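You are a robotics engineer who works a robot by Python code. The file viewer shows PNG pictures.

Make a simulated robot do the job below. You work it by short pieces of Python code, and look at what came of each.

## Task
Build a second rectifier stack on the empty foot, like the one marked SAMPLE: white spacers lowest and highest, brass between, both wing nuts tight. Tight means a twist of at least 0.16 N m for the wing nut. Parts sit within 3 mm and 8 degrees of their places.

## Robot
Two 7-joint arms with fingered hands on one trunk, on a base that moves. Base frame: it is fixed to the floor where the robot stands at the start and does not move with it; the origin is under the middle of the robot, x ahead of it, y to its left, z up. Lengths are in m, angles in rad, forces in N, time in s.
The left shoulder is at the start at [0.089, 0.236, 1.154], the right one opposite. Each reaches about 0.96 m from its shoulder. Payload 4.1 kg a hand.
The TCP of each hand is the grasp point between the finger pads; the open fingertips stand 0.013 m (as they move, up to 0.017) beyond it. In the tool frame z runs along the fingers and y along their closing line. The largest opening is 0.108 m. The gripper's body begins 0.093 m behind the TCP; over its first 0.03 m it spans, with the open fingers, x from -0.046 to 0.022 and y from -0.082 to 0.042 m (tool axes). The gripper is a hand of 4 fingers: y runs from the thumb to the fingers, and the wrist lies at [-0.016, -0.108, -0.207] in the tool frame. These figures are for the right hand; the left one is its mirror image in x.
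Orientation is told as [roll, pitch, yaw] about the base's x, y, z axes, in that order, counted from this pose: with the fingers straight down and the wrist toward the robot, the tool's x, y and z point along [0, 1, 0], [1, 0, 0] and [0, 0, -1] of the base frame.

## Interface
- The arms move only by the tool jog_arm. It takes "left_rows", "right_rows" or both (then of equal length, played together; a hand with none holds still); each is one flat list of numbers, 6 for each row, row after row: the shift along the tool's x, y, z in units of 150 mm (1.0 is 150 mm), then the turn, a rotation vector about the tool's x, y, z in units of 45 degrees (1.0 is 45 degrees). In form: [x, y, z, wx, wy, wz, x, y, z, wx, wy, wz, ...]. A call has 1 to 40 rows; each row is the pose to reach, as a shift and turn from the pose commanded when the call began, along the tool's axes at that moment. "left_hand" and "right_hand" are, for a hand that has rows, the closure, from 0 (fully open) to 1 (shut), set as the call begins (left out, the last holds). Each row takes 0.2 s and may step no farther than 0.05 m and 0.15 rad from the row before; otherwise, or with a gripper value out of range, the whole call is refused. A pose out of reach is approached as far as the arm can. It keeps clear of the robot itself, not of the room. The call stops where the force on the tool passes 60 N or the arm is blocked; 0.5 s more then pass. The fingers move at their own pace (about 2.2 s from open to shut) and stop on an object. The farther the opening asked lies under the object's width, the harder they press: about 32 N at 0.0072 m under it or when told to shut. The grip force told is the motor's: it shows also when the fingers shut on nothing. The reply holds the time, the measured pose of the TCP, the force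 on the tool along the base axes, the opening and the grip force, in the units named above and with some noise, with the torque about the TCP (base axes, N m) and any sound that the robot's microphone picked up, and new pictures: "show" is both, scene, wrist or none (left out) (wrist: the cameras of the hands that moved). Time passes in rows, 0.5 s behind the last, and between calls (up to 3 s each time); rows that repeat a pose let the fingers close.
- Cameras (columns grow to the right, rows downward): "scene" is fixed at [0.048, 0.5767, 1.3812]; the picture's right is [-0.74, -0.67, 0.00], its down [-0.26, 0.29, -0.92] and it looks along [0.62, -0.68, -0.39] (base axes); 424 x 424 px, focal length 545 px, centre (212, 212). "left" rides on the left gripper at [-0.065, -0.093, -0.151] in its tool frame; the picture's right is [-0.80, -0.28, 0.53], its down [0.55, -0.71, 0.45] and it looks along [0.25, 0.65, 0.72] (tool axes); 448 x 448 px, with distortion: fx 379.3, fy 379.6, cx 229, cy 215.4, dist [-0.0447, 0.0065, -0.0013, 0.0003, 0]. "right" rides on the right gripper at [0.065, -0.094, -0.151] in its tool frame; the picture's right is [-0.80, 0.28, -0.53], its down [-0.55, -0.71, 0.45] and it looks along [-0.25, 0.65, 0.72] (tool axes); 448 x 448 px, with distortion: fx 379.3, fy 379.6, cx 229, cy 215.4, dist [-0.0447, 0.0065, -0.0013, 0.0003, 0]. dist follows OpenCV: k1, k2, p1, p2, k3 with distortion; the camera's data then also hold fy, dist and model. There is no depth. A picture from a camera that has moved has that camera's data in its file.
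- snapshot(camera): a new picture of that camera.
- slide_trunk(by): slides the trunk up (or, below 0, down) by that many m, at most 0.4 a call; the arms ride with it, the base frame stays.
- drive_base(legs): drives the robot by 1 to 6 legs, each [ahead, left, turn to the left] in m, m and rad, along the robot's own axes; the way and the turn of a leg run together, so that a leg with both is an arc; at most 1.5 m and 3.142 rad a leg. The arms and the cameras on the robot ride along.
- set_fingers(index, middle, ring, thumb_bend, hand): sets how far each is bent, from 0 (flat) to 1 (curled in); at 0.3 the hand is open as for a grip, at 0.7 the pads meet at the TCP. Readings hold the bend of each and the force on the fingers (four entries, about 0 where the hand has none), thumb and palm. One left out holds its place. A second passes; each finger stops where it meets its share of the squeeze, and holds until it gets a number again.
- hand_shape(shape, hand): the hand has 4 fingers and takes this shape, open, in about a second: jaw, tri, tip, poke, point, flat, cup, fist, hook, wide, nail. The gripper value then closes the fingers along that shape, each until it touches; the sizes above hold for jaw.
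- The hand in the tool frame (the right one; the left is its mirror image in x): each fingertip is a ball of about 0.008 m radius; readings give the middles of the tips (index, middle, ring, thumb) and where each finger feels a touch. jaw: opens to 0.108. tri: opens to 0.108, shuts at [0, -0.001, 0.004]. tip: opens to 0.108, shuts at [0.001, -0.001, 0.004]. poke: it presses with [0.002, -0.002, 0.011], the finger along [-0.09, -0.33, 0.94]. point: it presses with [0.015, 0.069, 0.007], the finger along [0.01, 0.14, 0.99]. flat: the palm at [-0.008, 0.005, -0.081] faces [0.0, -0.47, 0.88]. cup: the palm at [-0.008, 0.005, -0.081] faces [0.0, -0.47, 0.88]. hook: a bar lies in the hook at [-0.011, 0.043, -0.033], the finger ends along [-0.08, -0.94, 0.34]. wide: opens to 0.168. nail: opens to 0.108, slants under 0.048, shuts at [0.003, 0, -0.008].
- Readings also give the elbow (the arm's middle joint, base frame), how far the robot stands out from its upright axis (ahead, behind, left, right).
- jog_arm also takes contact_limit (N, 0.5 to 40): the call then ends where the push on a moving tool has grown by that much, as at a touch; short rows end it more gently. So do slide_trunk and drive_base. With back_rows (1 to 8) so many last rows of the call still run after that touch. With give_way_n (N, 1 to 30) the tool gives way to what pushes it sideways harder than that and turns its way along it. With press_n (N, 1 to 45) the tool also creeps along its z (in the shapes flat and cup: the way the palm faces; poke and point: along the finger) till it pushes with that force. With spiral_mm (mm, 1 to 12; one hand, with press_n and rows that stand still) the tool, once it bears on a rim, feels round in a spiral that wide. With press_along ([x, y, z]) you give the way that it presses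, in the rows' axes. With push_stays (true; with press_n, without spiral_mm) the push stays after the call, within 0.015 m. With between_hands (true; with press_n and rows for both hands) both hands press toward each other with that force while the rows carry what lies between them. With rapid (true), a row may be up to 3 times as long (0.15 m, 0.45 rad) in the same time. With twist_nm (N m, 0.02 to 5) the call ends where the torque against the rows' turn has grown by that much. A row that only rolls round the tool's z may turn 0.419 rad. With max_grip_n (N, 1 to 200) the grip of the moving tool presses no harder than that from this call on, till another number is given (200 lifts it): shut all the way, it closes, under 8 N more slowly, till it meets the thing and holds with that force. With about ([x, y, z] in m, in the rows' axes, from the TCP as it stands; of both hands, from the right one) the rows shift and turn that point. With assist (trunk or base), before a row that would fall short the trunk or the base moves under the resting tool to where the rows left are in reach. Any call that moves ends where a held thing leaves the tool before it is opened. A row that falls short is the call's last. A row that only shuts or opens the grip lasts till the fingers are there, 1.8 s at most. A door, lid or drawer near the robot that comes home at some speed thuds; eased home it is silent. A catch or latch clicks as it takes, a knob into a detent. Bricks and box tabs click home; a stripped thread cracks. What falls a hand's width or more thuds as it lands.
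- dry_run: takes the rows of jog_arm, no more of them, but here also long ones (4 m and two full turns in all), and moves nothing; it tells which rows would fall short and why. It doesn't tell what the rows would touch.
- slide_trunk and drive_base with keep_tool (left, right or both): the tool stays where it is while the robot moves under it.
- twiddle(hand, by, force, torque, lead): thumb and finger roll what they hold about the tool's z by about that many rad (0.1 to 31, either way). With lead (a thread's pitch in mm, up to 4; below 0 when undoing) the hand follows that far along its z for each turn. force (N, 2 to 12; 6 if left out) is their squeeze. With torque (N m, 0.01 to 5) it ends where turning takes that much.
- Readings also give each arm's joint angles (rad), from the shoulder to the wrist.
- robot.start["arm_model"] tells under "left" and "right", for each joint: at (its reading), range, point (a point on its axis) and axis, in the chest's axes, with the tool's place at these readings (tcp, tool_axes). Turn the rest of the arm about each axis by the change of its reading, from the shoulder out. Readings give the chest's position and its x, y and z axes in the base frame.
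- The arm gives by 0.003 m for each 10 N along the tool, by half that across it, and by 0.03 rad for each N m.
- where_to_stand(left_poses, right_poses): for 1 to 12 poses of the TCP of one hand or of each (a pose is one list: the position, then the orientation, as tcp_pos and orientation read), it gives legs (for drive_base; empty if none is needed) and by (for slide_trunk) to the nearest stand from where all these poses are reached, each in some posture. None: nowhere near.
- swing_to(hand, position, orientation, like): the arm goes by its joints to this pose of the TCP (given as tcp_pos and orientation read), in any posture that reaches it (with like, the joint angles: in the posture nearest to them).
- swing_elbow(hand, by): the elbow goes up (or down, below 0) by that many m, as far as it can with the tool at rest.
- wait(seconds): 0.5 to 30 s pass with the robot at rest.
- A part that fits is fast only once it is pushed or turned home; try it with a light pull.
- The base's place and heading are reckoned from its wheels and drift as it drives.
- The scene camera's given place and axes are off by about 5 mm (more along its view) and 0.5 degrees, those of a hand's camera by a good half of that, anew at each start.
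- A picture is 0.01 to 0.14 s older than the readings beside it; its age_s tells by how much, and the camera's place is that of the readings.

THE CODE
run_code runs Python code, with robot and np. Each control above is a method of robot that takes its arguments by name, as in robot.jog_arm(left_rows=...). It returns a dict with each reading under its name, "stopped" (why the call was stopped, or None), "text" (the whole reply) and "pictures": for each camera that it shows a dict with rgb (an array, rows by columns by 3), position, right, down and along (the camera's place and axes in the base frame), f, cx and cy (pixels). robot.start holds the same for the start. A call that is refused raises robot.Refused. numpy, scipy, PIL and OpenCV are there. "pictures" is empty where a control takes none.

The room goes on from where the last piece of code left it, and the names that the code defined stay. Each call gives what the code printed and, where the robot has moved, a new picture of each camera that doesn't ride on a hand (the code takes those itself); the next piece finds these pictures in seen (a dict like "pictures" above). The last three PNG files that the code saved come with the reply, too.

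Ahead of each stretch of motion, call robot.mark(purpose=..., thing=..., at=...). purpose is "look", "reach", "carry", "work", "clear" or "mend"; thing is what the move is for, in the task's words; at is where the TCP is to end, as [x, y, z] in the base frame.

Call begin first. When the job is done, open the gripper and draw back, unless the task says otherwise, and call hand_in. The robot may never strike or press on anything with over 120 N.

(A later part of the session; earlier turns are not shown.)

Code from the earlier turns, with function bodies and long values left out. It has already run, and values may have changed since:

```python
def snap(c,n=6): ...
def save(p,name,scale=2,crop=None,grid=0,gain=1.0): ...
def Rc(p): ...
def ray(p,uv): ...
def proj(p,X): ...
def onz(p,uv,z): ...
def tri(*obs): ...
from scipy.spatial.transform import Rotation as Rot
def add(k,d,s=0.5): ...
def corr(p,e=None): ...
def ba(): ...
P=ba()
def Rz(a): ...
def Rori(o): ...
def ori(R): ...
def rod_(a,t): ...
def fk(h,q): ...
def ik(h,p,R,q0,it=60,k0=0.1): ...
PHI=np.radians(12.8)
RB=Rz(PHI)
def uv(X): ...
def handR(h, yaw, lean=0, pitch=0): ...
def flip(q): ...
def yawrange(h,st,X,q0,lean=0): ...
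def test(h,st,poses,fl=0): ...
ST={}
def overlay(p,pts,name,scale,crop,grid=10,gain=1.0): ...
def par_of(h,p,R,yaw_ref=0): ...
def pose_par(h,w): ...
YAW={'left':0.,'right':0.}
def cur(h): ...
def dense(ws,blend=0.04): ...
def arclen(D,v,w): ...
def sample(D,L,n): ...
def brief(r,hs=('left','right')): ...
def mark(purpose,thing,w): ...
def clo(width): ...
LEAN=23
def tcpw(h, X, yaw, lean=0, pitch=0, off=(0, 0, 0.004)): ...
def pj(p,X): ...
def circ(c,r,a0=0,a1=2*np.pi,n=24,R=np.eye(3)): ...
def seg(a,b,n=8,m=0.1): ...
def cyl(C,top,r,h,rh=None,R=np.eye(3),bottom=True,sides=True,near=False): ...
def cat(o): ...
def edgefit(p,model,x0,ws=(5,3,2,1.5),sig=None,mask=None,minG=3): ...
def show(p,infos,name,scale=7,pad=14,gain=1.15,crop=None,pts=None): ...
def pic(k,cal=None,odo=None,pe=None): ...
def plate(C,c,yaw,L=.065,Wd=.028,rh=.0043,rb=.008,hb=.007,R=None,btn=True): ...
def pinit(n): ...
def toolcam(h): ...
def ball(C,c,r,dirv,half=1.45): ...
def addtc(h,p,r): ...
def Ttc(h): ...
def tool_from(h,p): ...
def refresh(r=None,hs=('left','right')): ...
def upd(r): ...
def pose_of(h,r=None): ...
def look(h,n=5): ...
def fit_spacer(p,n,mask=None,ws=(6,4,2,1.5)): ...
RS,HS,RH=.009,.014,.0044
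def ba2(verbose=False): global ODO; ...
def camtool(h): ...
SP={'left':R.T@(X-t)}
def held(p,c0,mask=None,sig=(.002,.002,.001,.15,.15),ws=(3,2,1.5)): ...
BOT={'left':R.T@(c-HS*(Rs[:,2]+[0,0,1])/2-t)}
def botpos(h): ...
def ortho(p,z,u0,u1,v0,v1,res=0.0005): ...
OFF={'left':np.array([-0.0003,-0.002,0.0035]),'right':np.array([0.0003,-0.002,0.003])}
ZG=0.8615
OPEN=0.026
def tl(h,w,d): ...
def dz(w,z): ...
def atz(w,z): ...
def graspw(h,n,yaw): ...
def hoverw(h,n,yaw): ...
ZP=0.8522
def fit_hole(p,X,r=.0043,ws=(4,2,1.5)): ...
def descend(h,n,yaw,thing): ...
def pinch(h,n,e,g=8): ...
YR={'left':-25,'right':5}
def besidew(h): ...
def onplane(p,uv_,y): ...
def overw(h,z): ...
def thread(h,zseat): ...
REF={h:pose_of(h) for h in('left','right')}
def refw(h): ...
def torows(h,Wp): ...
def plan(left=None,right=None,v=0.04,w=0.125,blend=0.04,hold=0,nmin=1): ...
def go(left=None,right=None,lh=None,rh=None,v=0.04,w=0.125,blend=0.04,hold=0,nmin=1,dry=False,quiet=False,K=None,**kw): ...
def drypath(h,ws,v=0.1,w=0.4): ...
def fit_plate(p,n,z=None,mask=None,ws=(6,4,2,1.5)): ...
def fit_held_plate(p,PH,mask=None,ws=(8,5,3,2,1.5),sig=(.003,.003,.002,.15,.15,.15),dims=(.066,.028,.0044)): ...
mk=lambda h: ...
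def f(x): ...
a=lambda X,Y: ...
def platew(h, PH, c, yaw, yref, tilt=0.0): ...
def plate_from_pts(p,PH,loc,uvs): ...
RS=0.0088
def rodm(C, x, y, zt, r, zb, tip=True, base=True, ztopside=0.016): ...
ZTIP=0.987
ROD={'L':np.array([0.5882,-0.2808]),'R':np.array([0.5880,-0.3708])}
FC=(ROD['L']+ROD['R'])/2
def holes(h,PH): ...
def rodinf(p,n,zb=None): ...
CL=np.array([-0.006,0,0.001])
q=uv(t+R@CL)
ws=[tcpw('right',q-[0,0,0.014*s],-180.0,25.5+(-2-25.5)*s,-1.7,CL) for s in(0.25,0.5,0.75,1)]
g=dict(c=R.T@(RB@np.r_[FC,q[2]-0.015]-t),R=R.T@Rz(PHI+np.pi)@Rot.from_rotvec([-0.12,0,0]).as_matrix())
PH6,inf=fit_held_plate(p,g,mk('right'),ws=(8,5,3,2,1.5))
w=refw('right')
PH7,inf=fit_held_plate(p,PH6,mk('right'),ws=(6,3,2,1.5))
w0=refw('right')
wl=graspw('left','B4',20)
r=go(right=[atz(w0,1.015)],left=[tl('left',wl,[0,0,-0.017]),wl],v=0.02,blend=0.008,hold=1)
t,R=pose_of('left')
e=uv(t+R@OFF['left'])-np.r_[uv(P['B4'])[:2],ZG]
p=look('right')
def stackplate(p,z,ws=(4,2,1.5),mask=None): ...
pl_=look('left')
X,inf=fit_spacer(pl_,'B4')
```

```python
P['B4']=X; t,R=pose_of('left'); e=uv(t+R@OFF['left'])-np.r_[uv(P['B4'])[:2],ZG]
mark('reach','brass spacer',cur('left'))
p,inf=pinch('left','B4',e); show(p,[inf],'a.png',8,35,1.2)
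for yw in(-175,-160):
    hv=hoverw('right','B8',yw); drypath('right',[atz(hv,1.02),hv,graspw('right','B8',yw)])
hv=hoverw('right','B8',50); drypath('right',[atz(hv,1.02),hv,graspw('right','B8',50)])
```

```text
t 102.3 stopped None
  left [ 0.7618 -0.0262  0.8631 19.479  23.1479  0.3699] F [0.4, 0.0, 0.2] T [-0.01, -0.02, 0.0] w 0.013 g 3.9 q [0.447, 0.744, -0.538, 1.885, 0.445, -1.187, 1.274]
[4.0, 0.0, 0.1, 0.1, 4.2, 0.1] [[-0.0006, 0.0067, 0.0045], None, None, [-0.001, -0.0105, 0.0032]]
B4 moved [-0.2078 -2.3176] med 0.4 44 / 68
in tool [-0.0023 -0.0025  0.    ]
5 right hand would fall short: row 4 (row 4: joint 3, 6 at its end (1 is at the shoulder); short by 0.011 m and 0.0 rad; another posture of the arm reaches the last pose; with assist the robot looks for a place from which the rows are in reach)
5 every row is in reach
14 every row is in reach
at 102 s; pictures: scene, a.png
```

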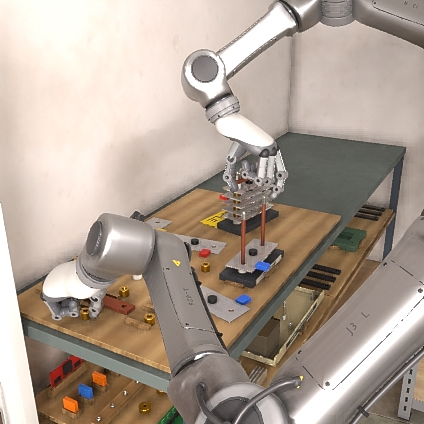

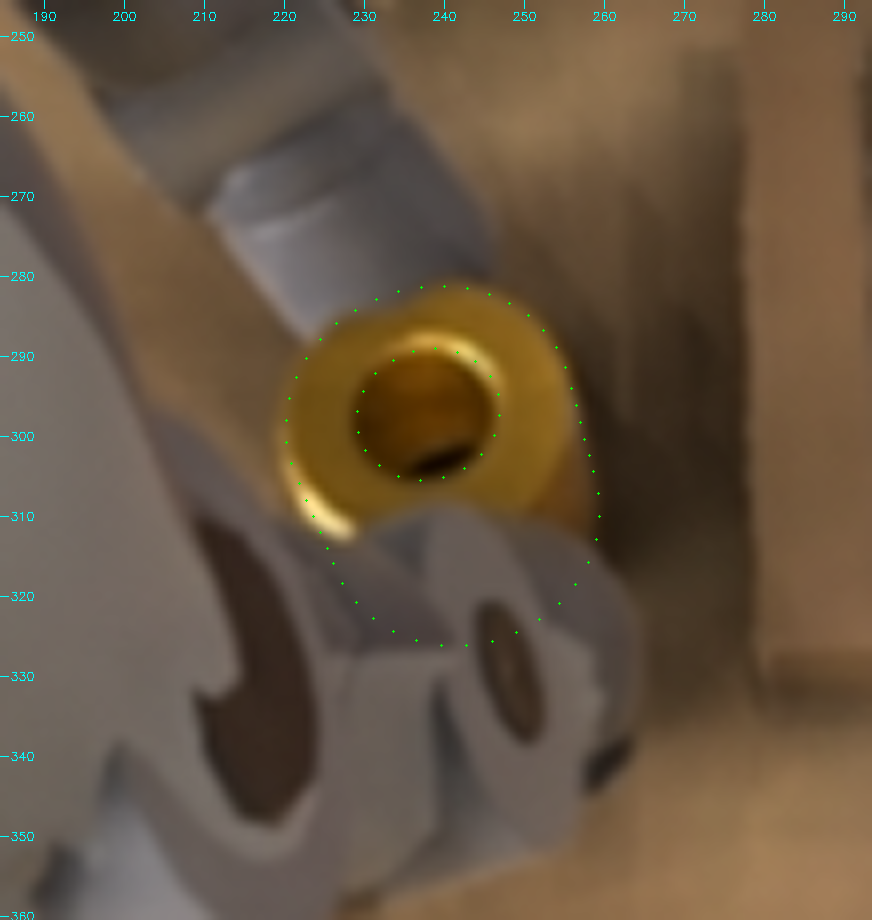

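```python
YB=-162; hv=hoverw('right','B8',YB)
mark('reach','brass spacer',graspw('right','B8',YB))
upd(robot.hand_shape(shape='tip',hand='right'))
r=go(right=[atz(hv,1.025)+[0.005,0,0,0,0,0],hv],rh=clo(OPEN),v=0.032,hold=1); print(hv,r['right_elbow'])
p=look('right'); X,inf=fit_spacer(p,'B8'); P['B8']=X
show(p,[inf],'a.png',2.4,crop=(0,0,448,448))
```

```text
t 106.0 stopped None
  right [   0.6746   -0.2495    0.8968 -162.0262   22.8138    0.2565] F [0.7, 0.3, 0.6] T [-0.01, 0.0, -0.01] w 0.0257 g 0.0 q [1.606, -0.133, -2.203, 0.286, -0.826, 1.983, 0.419]
[   0.6723   -0.2519    0.8973 -162.       23.        0.    ] [0.5705, -0.2254, 1.1736]
B8 moved [0.7066 0.1005] med 0.2 66 / 68
at 106 s; pictures: scene, a.png
```

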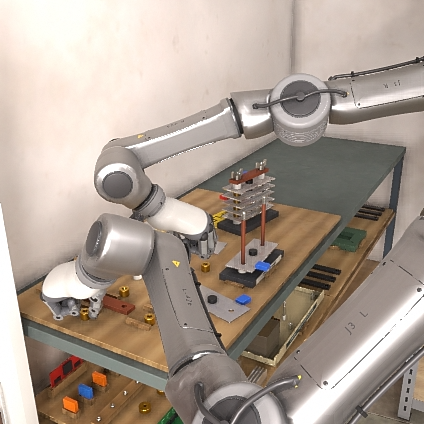

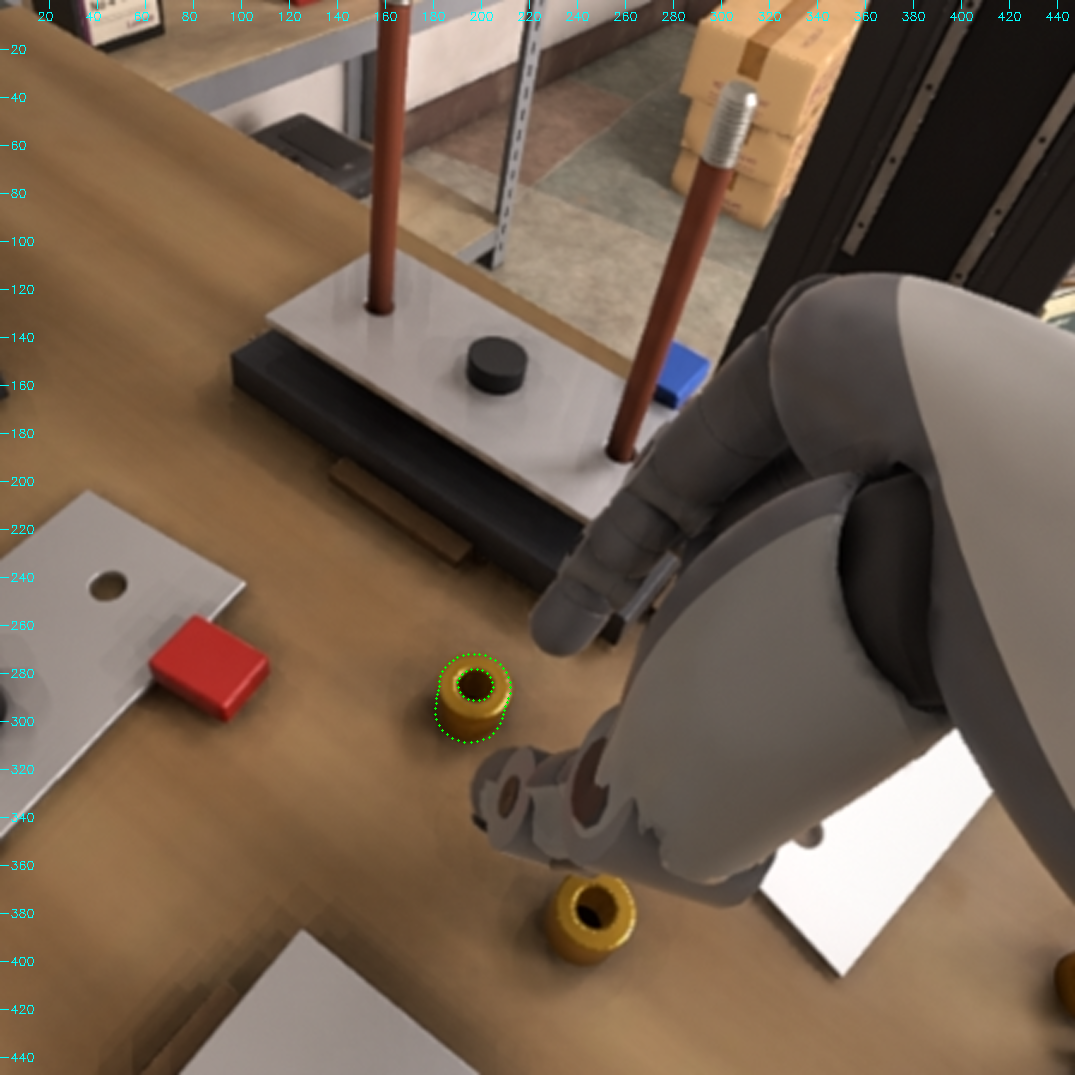

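```python
OFF['right']=np.array([0.0003,-0.0012,0.003]); ZGH={'left':0.8610,'right':0.8602}
def graspw(h,n,yaw): return tcpw(h,np.r_[uv(P[n])[:2],ZGH[h]],yaw,LEAN,0,OFF[h])
def pick(h,n,yaw,thing):
    w=graspw(h,n,yaw); mark('reach',thing,w)
    r=go(**{h:[tl(h,w,[0,0,-0.017]),w]},v=0.013,blend=0.008,quiet=True)
    p=look(h); X,inf=fit_spacer(p,n,mask=lambda u,X:u[:,1]<312); P[n]=X
    t,R=pose_of(h); e=uv(t+R@OFF[h])-np.r_[uv(X)[:2],ZGH[h]]; F=r[h+'_force'][2]; print('pinch err mm',e*1000,'F',F,r.get(h+'_touch'))
    assert np.linalg.norm(e[:2])<0.005 and F<12 and e[2]<0.005
    w=refw(h); w[:2]-=0.6*e[:2]; w[2]+=(F-1.5)*0.0003 if F>2.5 else -0.6*min(max(e[2],0),0.002)
    r=go(**{h:[w],h[0]+'h':1.0},nmin=1,hold=2,max_grip_n=8); print(r[h+'_finger forces'],r.get(h+'_touch'))
    p=look(h); t,R=p['tool']; X,inf=fit_spacer(p,n,mask=lambda u,X:u[:,1]<(305 if h=='left' else 297),ws=(5,3,2,1.5)); SP[h]=R.T@(X-t); print('in tool',SP[h]); return p,inf
p,inf=pick('right','B8',YB,'brass spacer'); show(p,[inf],'a.png',8,35,1.2)
```

```text
B8 moved [ 0.9974 -0.29  ] med 0.25 59 / 68
pinch err mm [-0.0608  0.6281  0.533 ] F 2.8 [None, None, None, [-0.0074, -0.0226, 0.0115]]
t 109.2 stopped None
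  right [   0.6651   -0.2703    0.8638 -162.1539   22.8183   -0.5739] F [0.5, 2.9, 3.4] T [0.07, -0.09, 0.01] w 0.0084 g 8.0 q [1.566, -0.047, -2.077, 0.463, -0.958, 1.876, 0.511]
[7.7, 0.0, 0.0, 0.1, 11.7, 0.0] [[0.001, 0.0054, 0.0043], None, None, [-0.0036, -0.0151, 0.0071]]
B8 moved [2.1977 0.167 ] med 0.35 37 / 68
in tool [ 0.0022 -0.0039  0.0008]
at 109 s; pictures: scene, a.png
```

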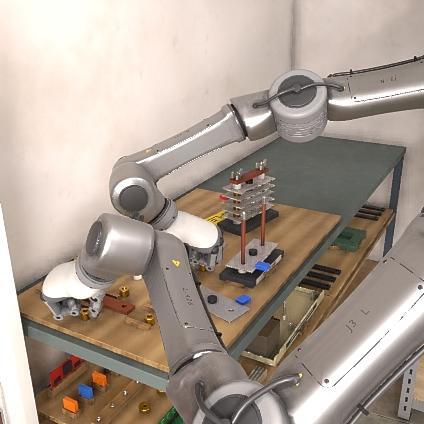

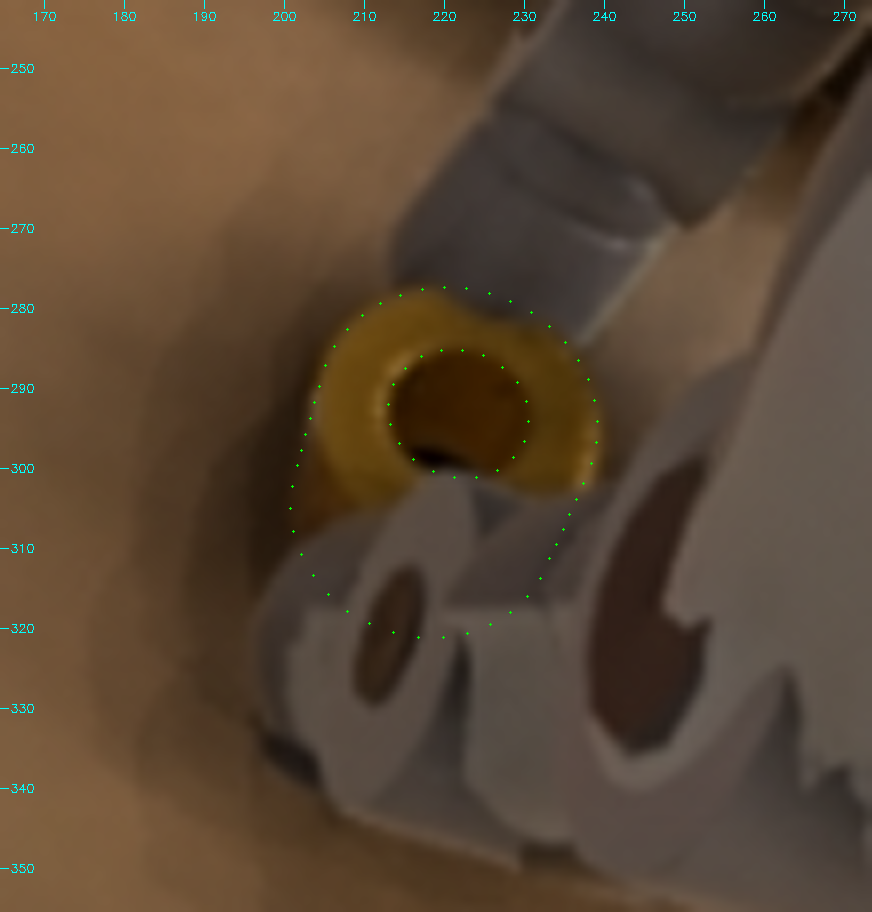

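```python
def beside_measure(h):
    p=look(h); t,R=p['tool']; n=CURROD[h]; tch=ST[h+'_touch']; yt=(tch[0][1]+tch[3][1])/2
    s=1 if h=='left' else -1
    m=(lambda u,X:(u[:,1]<308)&((u[:,1]>290)|(u[:,0]>243))) if h=='left' else (lambda u,X:(u[:,1]<299)&((u[:,1]>281)|(u[:,0]<221)))
    c0=t+R@SP[h]
    def mod(x):
        Rm=Rot.from_rotvec([x[3],x[4],0]).as_matrix(); top=c0+x[:3]; o=cyl(p['position'],top,RS,HS,RH,Rm,bottom=False,near=False)
        d=Rm.T@(p['position']-top); a=np.arctan2(d[1],d[0]); o.append(circ(top-HS*Rm[:,2],RH,a+np.pi-.55,a+np.pi+.55,8,Rm)); return o
    x,inf=edgefit(p,mod,np.zeros(5),ws=(4,2.5,1.5),sig=np.array([.001,.001,.00008,.03,.03]),mask=m)
    c=c0+x[:3]; ax=Rot.from_rotvec([x[3],x[4],0]).as_matrix()[:,2]; sp=R.T@(c-t)
    sp2=onplane(p,pj(p,c)[0],0.7*sp[1]+0.3*(yt-0.0003))
    print('held: shift',(x[:3]*1000).round(1),'tilt',np.degrees(x[3:]).round(1),'med',round(inf['med'],2),'top',sp,'touch y',round(yt,4),'->',sp2)
    SP[h]=sp2; BOT[h]=sp2-HS*(R.T@((ax+[0,0,1])/2))
    xr,inf2=edgefit(p,lambda x:rodm(p['position'],x[0],x[1],ZTIP,.0038,ZTIP-.05,base=False),(RB@np.r_[ROD[n],0])[:2],ws=(3,2,1.5))
    d=uv(np.r_[xr,0])[:2]-ROD[n]; print('rod seen off by',(d*1000).round(1),'med',round(inf2['med'],2)); AIM[h]=ROD[n]+(0.6*d if np.linalg.norm(d)<0.003 else 0)
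    inf2['col']=(0,255,255); show(p,[inf,inf2],'a.png',7,14)
    return p
CURROD={'left':'L','right':'R'}; AIM={}
def besidew(h):
    s=1 if h=='left' else -1
    w=tcpw(h,np.r_[ROD[CURROD[h]],ZTIP+0.014+0.009],YR[h],LEAN,0,SP[h]); w[:3]+=RB.T@handR(h,YR[h])@np.array([s*0.024,-0.008,0]); return w
def overw(h,z): return tcpw(h,np.r_[AIM[h],z],YR[h],LEAN,0,BOT[h])
w0=refw('right'); w=besidew('right')
path=[np.r_[0.674,-0.272,0.92,-160,LEAN,0],np.r_[0.68,-0.30,1.025,-135,LEAN,0],np.r_[0.62,-0.39,1.03,-45,LEAN,0],w]
go(right=path,v=0.035,w=0.13,dry=True)
mark('carry','brass spacer',tcpw('right',np.r_[ROD['R'],0.894],5,LEAN,0,SP['right']))
r=go(right=path,v=0.035,w=0.13); print(r['right_finger forces'],r.get('right_touch'))
p=beside_measure('right')
```

```text
27 rows every row is in reach
t 115.9 stopped None
  right [ 0.5852 -0.3991  1.0099  4.9563 22.9325  0.3115] F [-0.8, 0.7, 0.1] T [0.01, -0.01, -0.01] w 0.0072 g 3.5 q [2.073, 1.114, -2.15, 2.29, -2.396, 0.571, -0.969]
[4.9, 0.0, 0.0, 0.0, 4.9, 0.0] [[0.0008, 0.0048, 0.0051], None, None, [-0.0006, -0.0108, 0.0037]]
held: shift [ 0.2  0.3 -0. ] tilt [ 1.4 -1.6] med 0.18 top [ 0.0023 -0.0036  0.0009] touch y -0.003 -> [ 0.0023 -0.0035  0.001 ]
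rod seen off by [0.5 0.3] med 0.22
at 116 s; pictures: scene, a.png
```

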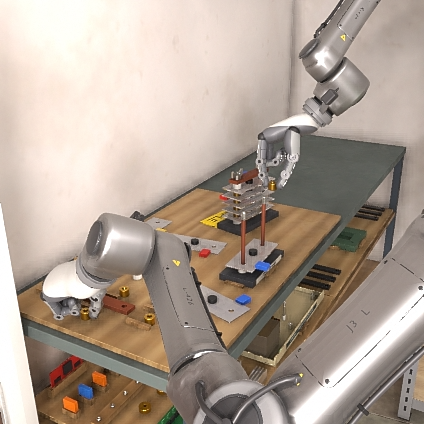

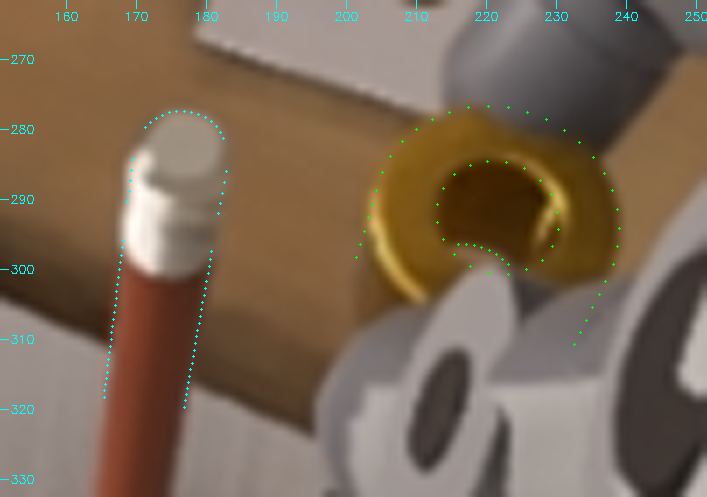

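```python
def place(h,zseat):
    w=overw(h,ZTIP+0.003); s=1 if h=='left' else -1
    r=go(**{h:[w+[0,s*0.003,0.003,0,0,0],w]},v=0.014,quiet=True)
    e=botpos(h)-np.r_[AIM[h],ZTIP]; print('over: err',(e*1000).round(1))
    zt=max(ZTIP-0.016,zseat+0.001)
    r=go(**{h:[overw(h,ZTIP+0.001),overw(h,zt)]},v=0.004,blend=0.001,contact_limit=4,quiet=True)
    e=botpos(h)-np.r_[AIM[h],ZTIP]; print('threaded',r['stopped'],'err',(e*1000).round(1),r[h+'_force'],r[h+'_finger forces'],r.get(h+'_touch'))
    if r['stopped'] or e[2]>-0.012 or r[h+'_force'][2]>3.5: return False
    p=look(h); t,R=p['tool']; show(p,[dict(u=pj(p,cat(cyl(p['position'],t+R@SP[h],RS,HS,RH))[0])),rodinf(p,CURROD[h],ZTIP-.03)],'b.png',7,14)
    # make sure the spacer is still in the fingers and has not tipped before going on
    if min(r[h+'_finger forces'][0],r[h+'_finger forces'][4])<2: return False
    if zseat+0.001<zt-0.002:
        r=go(**{h:[overw(h,zseat+0.0015)]},v=0.014,quiet=True)
        e=botpos(h)-np.r_[AIM[h],zseat]; print('down',r['stopped'],'err',(e*1000).round(1),r[h+'_force'],r[h+'_finger forces'])
    return True
ZL=[0.8640+0.0162*i for i in range(7)]
print(place('right',ZL[1]))
p=look('right'); t,R=p['tool']; show(p,[dict(u=pj(p,cat(cyl(p['position'],t+R@SP['right'],RS,HS,RH))[0]))],'c.png',2,crop=(0,0,448,448))
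```

```text
over: err [ 1.  -1.5  3.4]
threaded None err [  0.3   1.3 -16.8] [0.3, 1.0, 0.3] [4.8, 0.1, 0.0, 0.1, 4.9, 0.1] [[0.0013, 0.0051, 0.0048], None, None, [0.0004, -0.0106, 0.0041]]
down None err [-1.8 -0.1  1.3] [0.7, -0.9, -0.6] [5.0, 0.0, 0.0, 0.0, 5.0, 0.0]
True
at 122 s; pictures: scene, b.png, c.png
```

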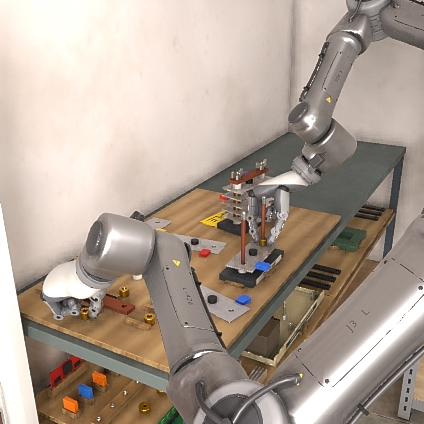

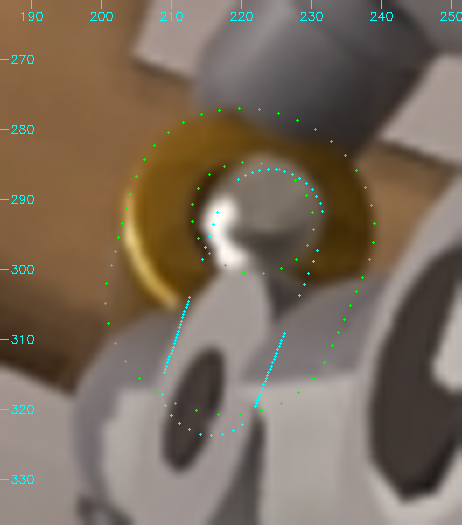

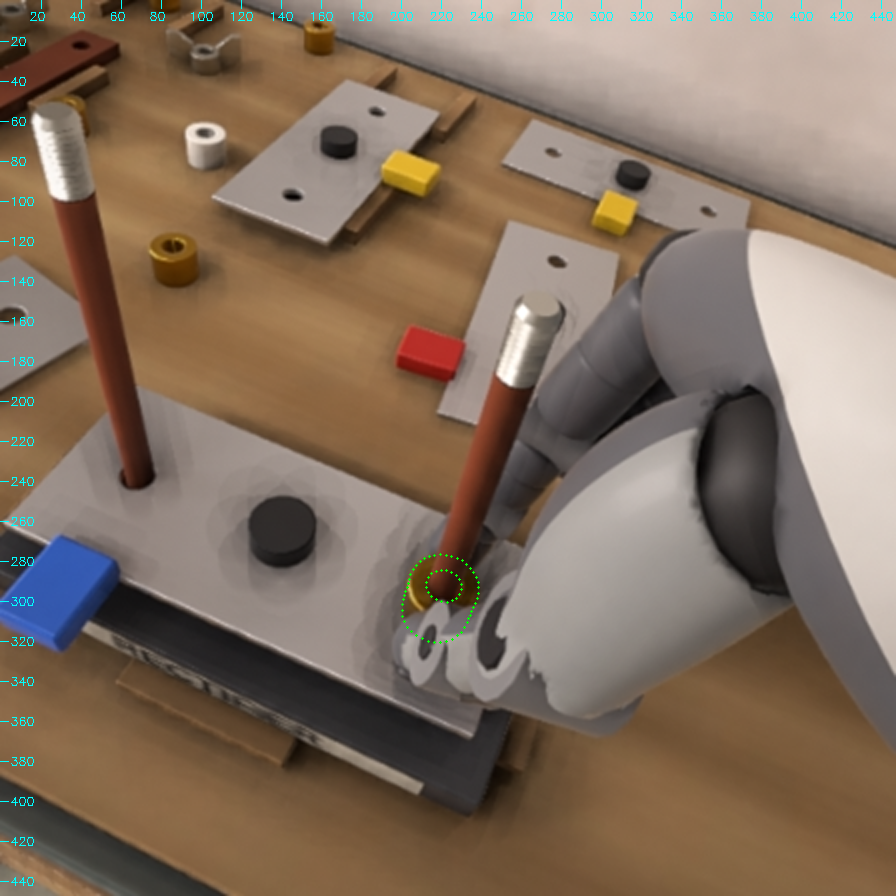

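```python
import re
def release(h,thing,wend):
    mark('clear',thing,wend); return go(**{h:[refw(h)],h[0]+'h':clo(OPEN)},hold=1,quiet=True)
w0=refw('right'); release('right','brass spacer',tl('right',w0,[0,0,-0.07]))
y2=uv(P['Y2']); hv=np.r_[y2[0]-.035,y2[1],0.925,0,0,0]
wl0=refw('left'); wl=besidew('left')
mark('carry','brass spacer',tcpw('left',np.r_[ROD['L'],0.894],-25,LEAN,0,SP['left']))
r=go(right=[tl('right',w0,[0,0,-0.07]),np.r_[0.60,-0.42,1.035,4,15,0],np.r_[0.78,-0.375,1.03,0,0,0],hv],
     left=[dz(wl0,0.07),np.r_[0.62,-0.16,wl[2]+.005,-15,LEAN,0],wl],v=0.04)
print(r['left_finger forces'],r.get('left_touch'))
p=beside_measure('left')
```

```text
t 127.0 stopped None
  left [  0.5937  -0.2548   1.0074 -24.9337  23.0624   0.2696] F [0.2, -0.7, 0.4] T [0.0, 0.03, 0.02] w 0.0133 g 3.5 q [0.73, 0.696, -0.688, 2.384, 0.86, -1.44, 1.122]
  right [ 0.8451 -0.3692  0.9253  0.2408 -0.2006 -0.1036] F [0.4, 0.1, 0.0] T [0.01, -0.01, 0.02] w 0.0254 g 0.0 q [1.806, 0.572, -2.136, 1.201, -1.632, 0.599, -1.946]
[3.5, 0.0, 0.0, 0.0, 3.4, 0.1] [[0.0, 0.0073, 0.0037], None, None, [0.0001, -0.0099, 0.0028]]
held: shift [ 0.4  0.3 -0. ] tilt [ 0.7 -3.5] med 0.24 top [-0.002  -0.0022 -0.0001] touch y -0.0013 -> [-0.0019 -0.002   0.0002]
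rod seen off by [-1.8 -0.2] med 0.18
at 127 s; pictures: scene, a.png
```

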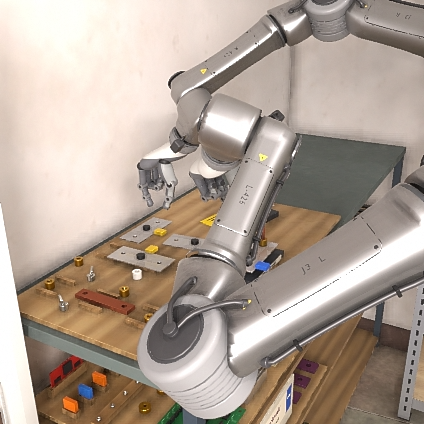

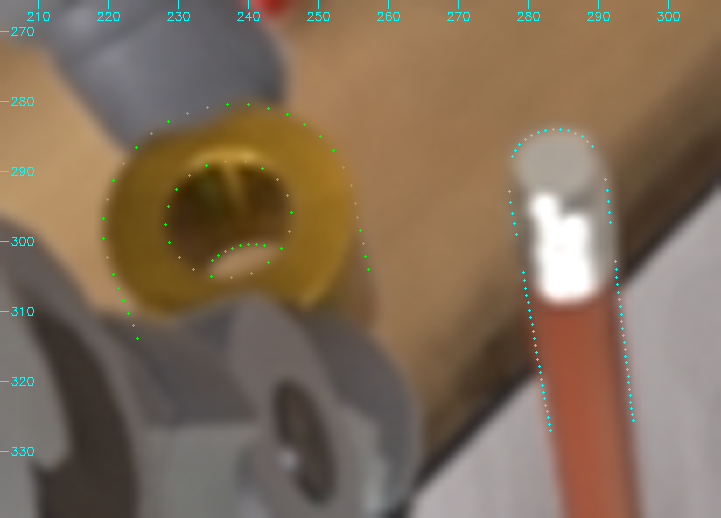

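```python
print(place('left',ZL[1]))
p=look('left'); t,R=p['tool']; show(p,[dict(u=pj(p,cat(cyl(p['position'],t+R@SP['left'],RS,HS,RH))[0]))],'c.png',2,crop=(0,0,448,448))
```

```text
over: err [-0.   1.4  3.1]
threaded None err [  0.3   0.  -14.9] [-0.6, 0.2, 0.9] [3.2, 0.1, 0.0, 0.0, 4.1, 0.0] [[0.0001, 0.0078, 0.0039], None, None, [-0.0004, -0.0105, 0.0036]]
down None err [0.4 0.8 1.9] [-0.4, 0.3, -0.1] [3.7, 0.1, 0.0, 0.0, 3.8, 0.0]
True
at 132 s; pictures: scene, b.png, c.png
```

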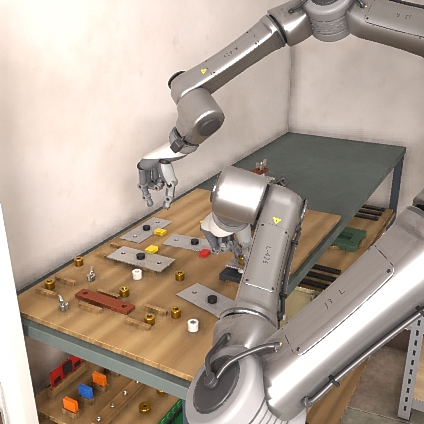

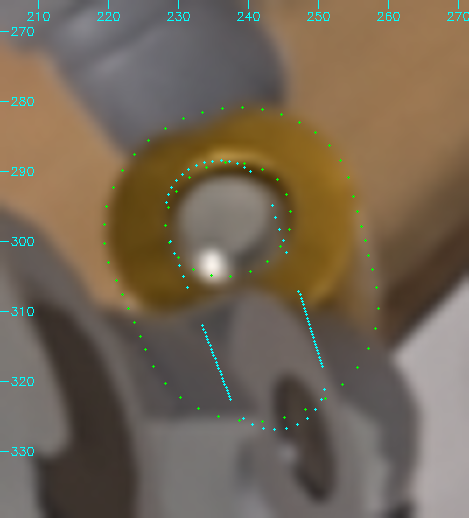

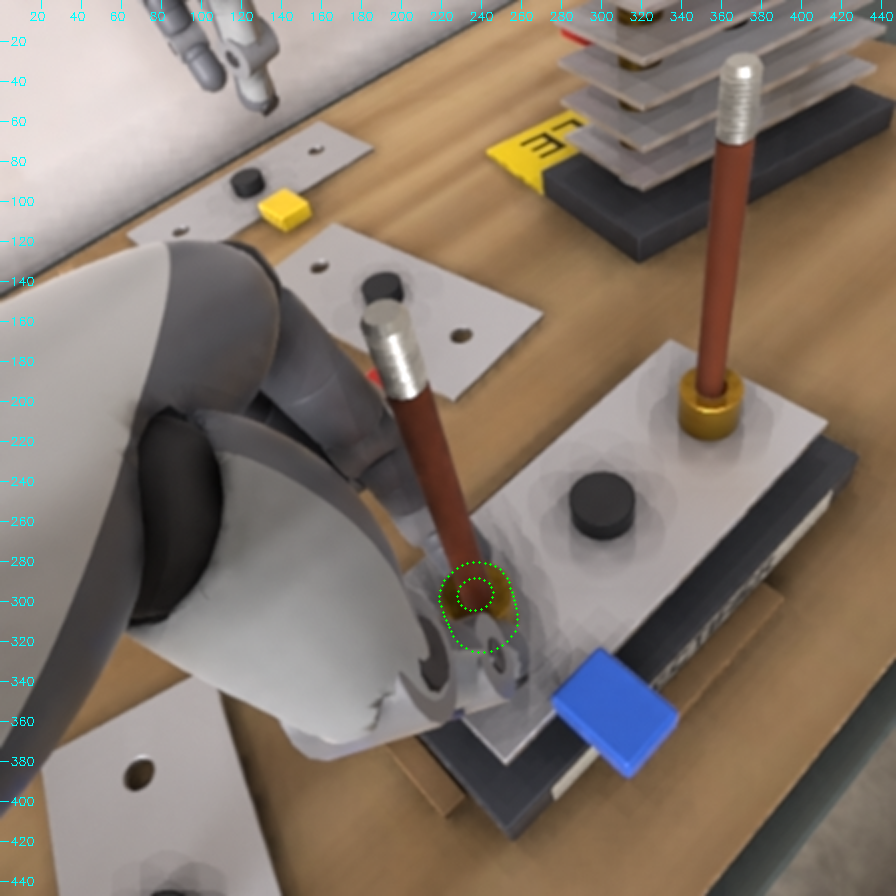

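```python
def go(left=None,right=None,lh=None,rh=None,v=0.04,w=0.125,blend=0.04,hold=0,nmin=1,dry=False,quiet=False,K=None,**kw):
    pl=plan(left,right,v,w,blend,hold,nmin); a={h+'_rows':torows(h,pl[h]) for h in pl}
    if dry:
        r=robot.dry_run(**a); print(len(list(pl.values())[0]),'rows',r['text'].split('\n')[0]); return r
    if lh is not None: a['left_hand']=float(lh)
    if rh is not None: a['right_hand']=float(rh)
    w0={h:refw(h) for h in pl}
    r=upd(robot.jog_arm(**a,**kw))
    for h in pl:
        tg=pl[h][-1]; YAW[h]=tg[3] if not r['stopped'] else (tg[3]+w0[h][3])/2; m=cur(h); YAW[h]=m[3]
        t2=np.array(r[h+'_tcp_pos']); m[:3]=0.6*m[:3]+0.4*uv(t2) if False else m[:3]
        k=K if K is not None else (0.6 if np.linalg.norm(tg[:3]-w0[h][:3])>0.15 else 0.25)
        if K is None and np.linalg.norm(r[h+'_force'])>2.5: k=0.0
        if r['stopped'] or np.linalg.norm(m[:3]-tg[:3])>0.008: k=1.0
        nw=tg+k*(m-tg)
        if 'press_n' in kw and not r['stopped']: nw[2]=m[2]-0.0003*max(0,r[h+'_force'][2])
        REF[h]=pose_par(h,nw)
    snd=[l for l in r['text'].split('\n') if 'sound' in l.lower() or 'heard' in l.lower()]
    if snd: print('SOUND',snd)
    if not quiet or r['stopped']: brief(r,list(pl))
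    return r
w0=refw('left'); release('left','brass spacer',tl('left',w0,[0,0,-0.07]))
p=look('right'); c,y,inf=fit_plate(p,'Y2',mask=mk('right')); yw=np.degrees(y-PHI); print(uv(c),yw)
hl=hoverw('left','B5',3); hr=tcpw('right',np.r_[uv(c)[:2],ZP+0.026],yw,0,0,(0.0015,0.006,0))
mark('reach','yellow plate',atz(hr,.854))
upd(robot.hand_shape(shape='nail',hand='right'))
r=go(left=[tl('left',w0,[0,0,-0.07]),np.r_[0.63,-0.12,0.965,-5,LEAN,0],hl],right=[hr+[-0.02,0,0.035,0,0,0],hr],rh=clo(0.022),v=0.032,hold=1); print(r['right_fingertips'])
p=look('right'); c,y,inf=fit_plate(p,'Y2',mask=mk('right')); print(uv(c),np.degrees(y-PHI))
show(p,[inf],'a.png',3.4,crop=(60,130,380,448))
q=look('left'); X,inf=fit_spacer(q,'B5'); P['B5']=X; show(q,[inf],'b.png',2,crop=(0,0,448,448))
```

```text
Y2 moved [-0.1119 -1.0586] 0.6916522340372065 med 0.20597416653904882 88
[ 0.8809 -0.3699  0.8528] 0.4013623197087885
t 138.5 stopped None
  left [ 0.6413 -0.054   0.8999  2.8547 22.9962  0.1996] F [0.4, -0.6, -0.4] T [0.0, 0.0, 0.05] w 0.0267 g 0.0 q [0.288, 0.925, -0.504, 2.271, 0.611, -1.187, 1.169]
  right [ 0.8757 -0.37    0.8779  0.2232 -0.1269 -0.0549] F [0.3, -0.9, 0.3] T [-0.06, -0.01, 0.02] w 0.0234 g 0.1 q [1.676, 0.503, -2.1, 0.997, -1.581, 0.569, -2.087]
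[[0.0021, 0.0195, -0.0084], [-0.0092, -0.0045, -0.0514], [-0.0267, -0.0084, -0.0601], [-0.0003, -0.0204, -0.0092]]
Y2 moved [-0.4056 -0.4128] 0.5610279830309999 med 0.24963130644718406 63
[ 0.8808 -0.3692  0.8528] 0.2707380687025818
B5 moved [-1.7836  0.4489] med 0.35 68 / 68
at 139 s; pictures: scene, a.png, b.png
```

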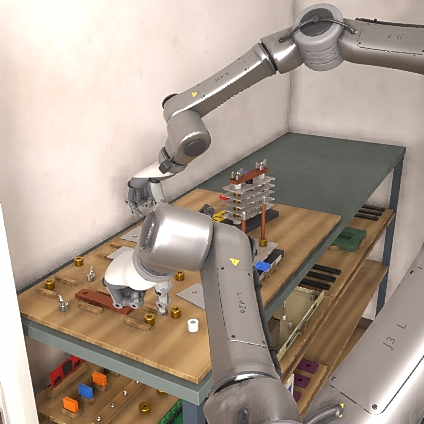

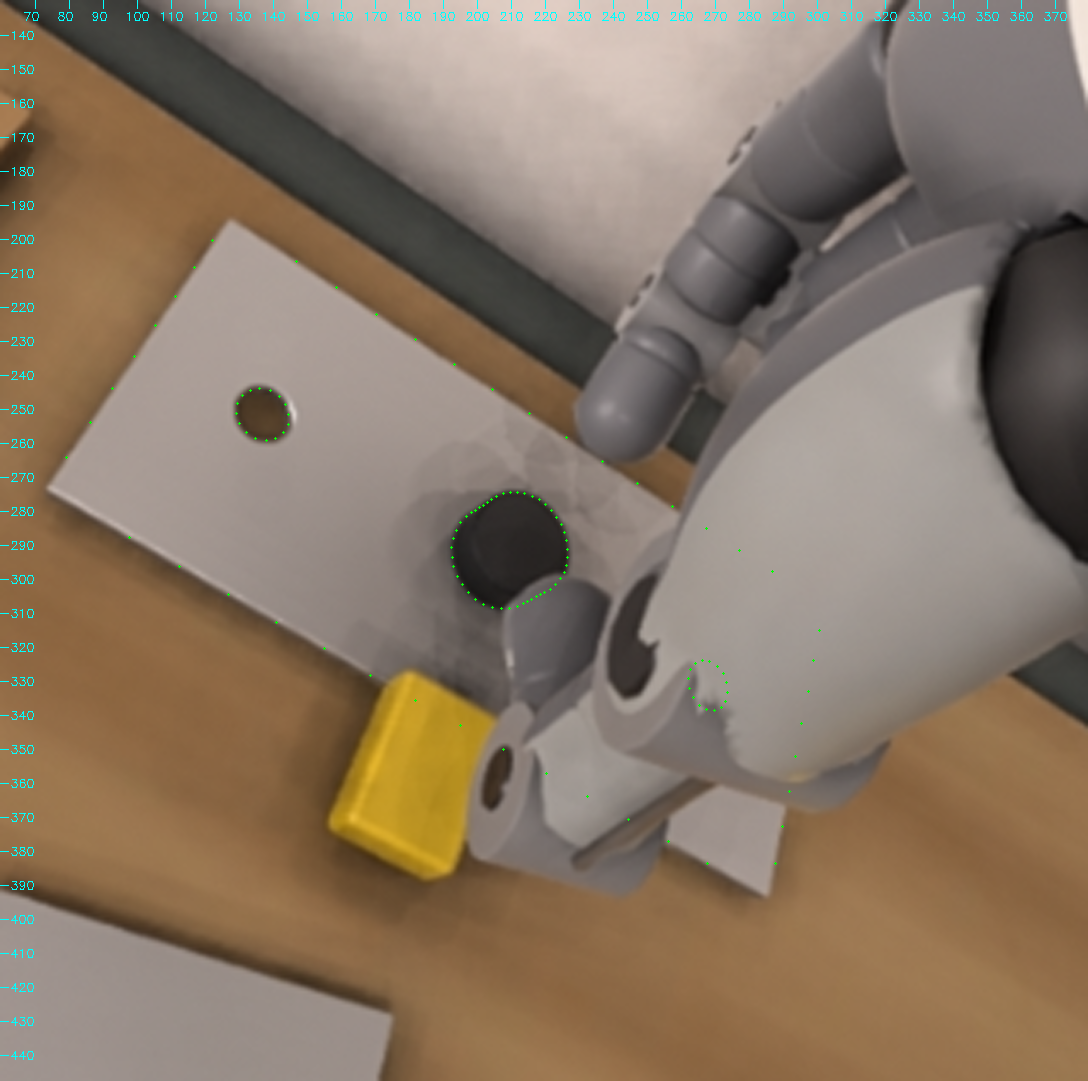

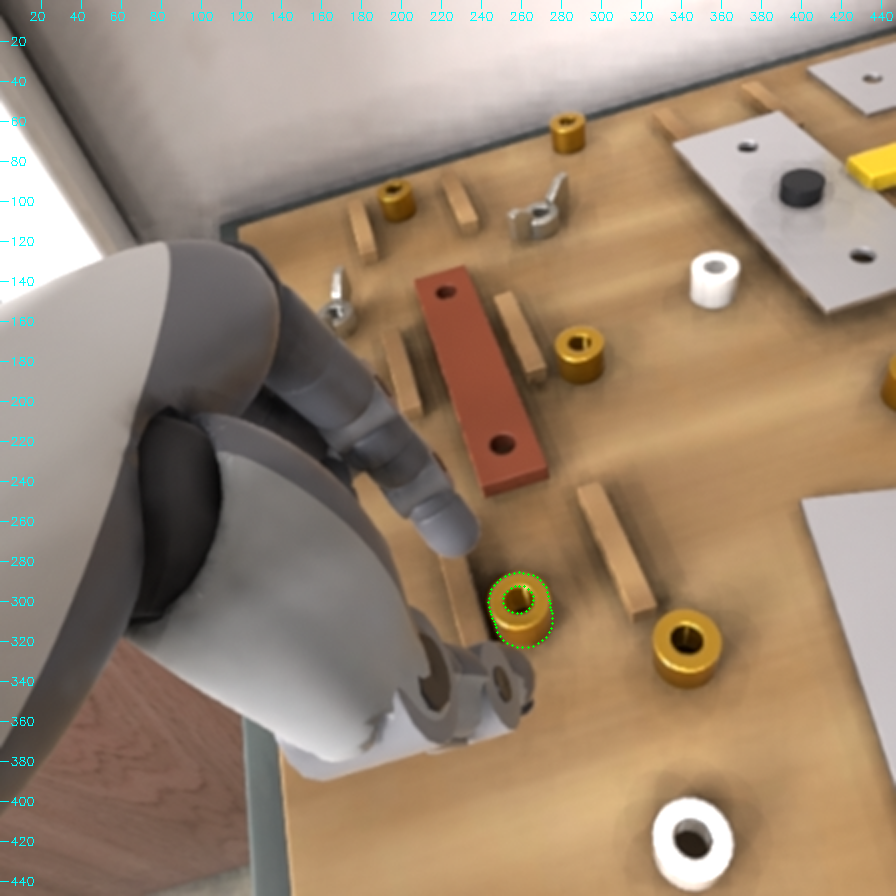

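```python
def setplate(n,c,y): P[n+'a'],P[n+'b']=c+Rz(y)@[0,.045,0],c-Rz(y)@[0,.045,0]; P[n]=c
setplate('Y2',c,y); yw=np.degrees(y-PHI)
w=tcpw('right',np.r_[uv(c)[:2],ZP+0.003],yw,0,0,(0.0015,0,0))
r=go(right=[dz(w,0.012),w],v=0.01,blend=0.005,quiet=True)
r=go(right=[refw('right')],nmin=4,press_n=3); print(r['right_finger forces'],r.get('right_touch'))
p=look('right'); c,y,inf=fit_plate(p,'Y2',mask=mk('right')); t,R=p['tool']; print('button in tool',R.T@(c-t))
show(p,[inf],'a.png',5,crop=(140,200,330,400))
```

```text
t 141.0 stopped None
  right [ 0.8813 -0.3697  0.8572  0.2272 -0.0862 -0.1761] F [0.2, 0.3, 3.5] T [0.0, 0.07, -0.02] w 0.0228 g 0.1 q [1.627, 0.473, -2.089, 0.93, -1.574, 0.555, -2.119]
[0.0, 0.0, 0.0, 0.0, 3.3, 0.0] [None, None, None, [0.0001, -0.0259, -0.0034]]
Y2 moved [0.6665 0.2046] -0.1603249631103728 med 0.5084888431036426 47
button in tool [0.0005 0.0002 0.0044]
at 141 s; pictures: scene, a.png
```

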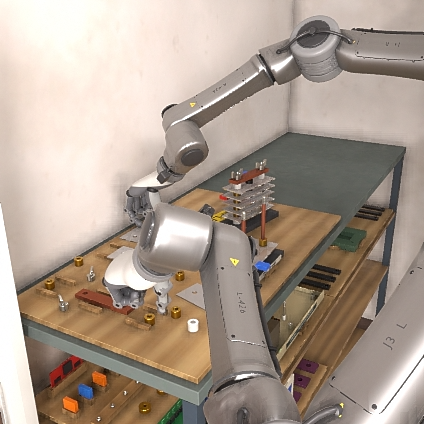

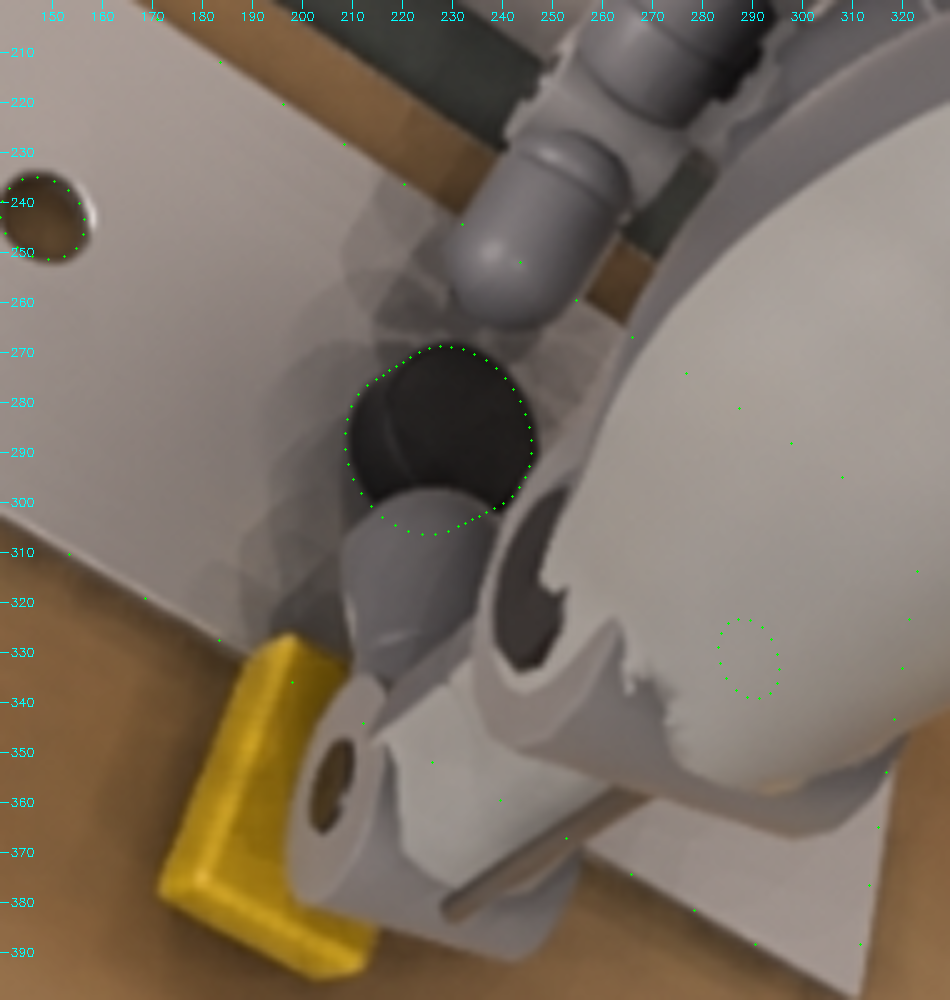

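```python
r=go(right=[refw('right')],nmin=4,press_n=3,rh=clo(0.016)); print(r['right_fingertips'],r['right_finger forces'],r.get('right_touch'))
r=go(right=[refw('right')],nmin=3,press_n=3,rh=1.0,max_grip_n=7); print(r['right_fingertips'],r['right_finger forces'],r.get('right_touch'))
p=look('right'); c,y,inf=fit_plate(p,'Y2',mask=mk('right')); t,R=p['tool']; PH=dict(c=R.T@(c-t),R=R.T@Rz(y)); print(PH['c'])
mark('carry','yellow plate',np.r_[FC,0.905])
r=go(right=[dz(refw('right'),0.02)],v=0.006); print(r['right_fingertips'],r['right_finger forces'],r.get('right_touch'))
p=look('right'); PH2,inf=fit_held_plate(p,PH,mk('right')); print(PH2['c'])
show(p,[inf],'a.png',3.4,crop=(60,130,380,448))
```

```text
t 142.5 stopped None
  right [ 0.8816 -0.3693  0.8545  0.2538 -0.1513 -0.0073] F [-0.9, -1.3, 2.6] T [-0.01, 0.03, 0.01] w 0.0157 g 1.2 q [1.625, 0.471, -2.091, 0.929, -1.578, 0.552, -2.115]
[[0.0017, 0.0149, -0.0082], [-0.0102, -0.0045, -0.0598], [-0.0273, -0.0063, -0.0667], [0.0009, -0.0144, -0.0094]] [1.0, 0.1, 0.0, 0.1, 2.9, 0.0] [[0.0023, 0.0091, -0.0065], None, None, [0.001, -0.0101, -0.006]]
t 143.3 stopped None
  right [ 0.8811 -0.3694  0.8542  0.2564 -0.1527 -0.0706] F [-0.6, -0.8, 2.2] T [0.02, 0.04, -0.04] w 0.0167 g 5.0 q [1.625, 0.471, -2.091, 0.93, -1.578, 0.552, -2.115]
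[[0.0017, 0.0153, -0.0088], [-0.0102, -0.0045, -0.0598], [-0.0267, -0.0063, -0.0661], [0.0016, -0.014, -0.0092]] [2.4, 0.1, 0.0, 0.0, 4.2, 0.0] [[0.0025, 0.0084, -0.0067], None, None, [0.0007, -0.0106, -0.0058]]
Y2 moved [0.0729 0.5515] -0.0810056461267394 med 0.1008232830050175 42
[ 0.0007 -0.0001  0.0015]
t 144.8 stopped stopped in row 6 (right hand): the held thing left the tool; the commanded pose is now the measured one
  right [ 0.882  -0.3708  0.8692  0.2525 -0.1942 -0.1055] F [1.6, -0.7, 0.5] T [-0.01, 0.0, 0.02] w 0.0028 g 0.1 q [1.648, 0.489, -2.084, 0.953, -1.574, 0.565, -2.119]
[[0.0028, 0.0104, -0.0082], [-0.0091, -0.0037, -0.0514], [-0.0277, -0.0078, -0.06], [0.0021, -0.0097, -0.0095]] [0.1, 0.0, 0.0, 0.0, 0.0, 0.1] None
plate shift [-19.479   -3.9885  29.6911] rot [-1.2685 10.7177 -1.7142] normal [0.1868 0.0205 0.9822] med 0.12 19
[ 0.0011 -0.0201 -0.0282]
at 145 s; pictures: scene, a.png
```

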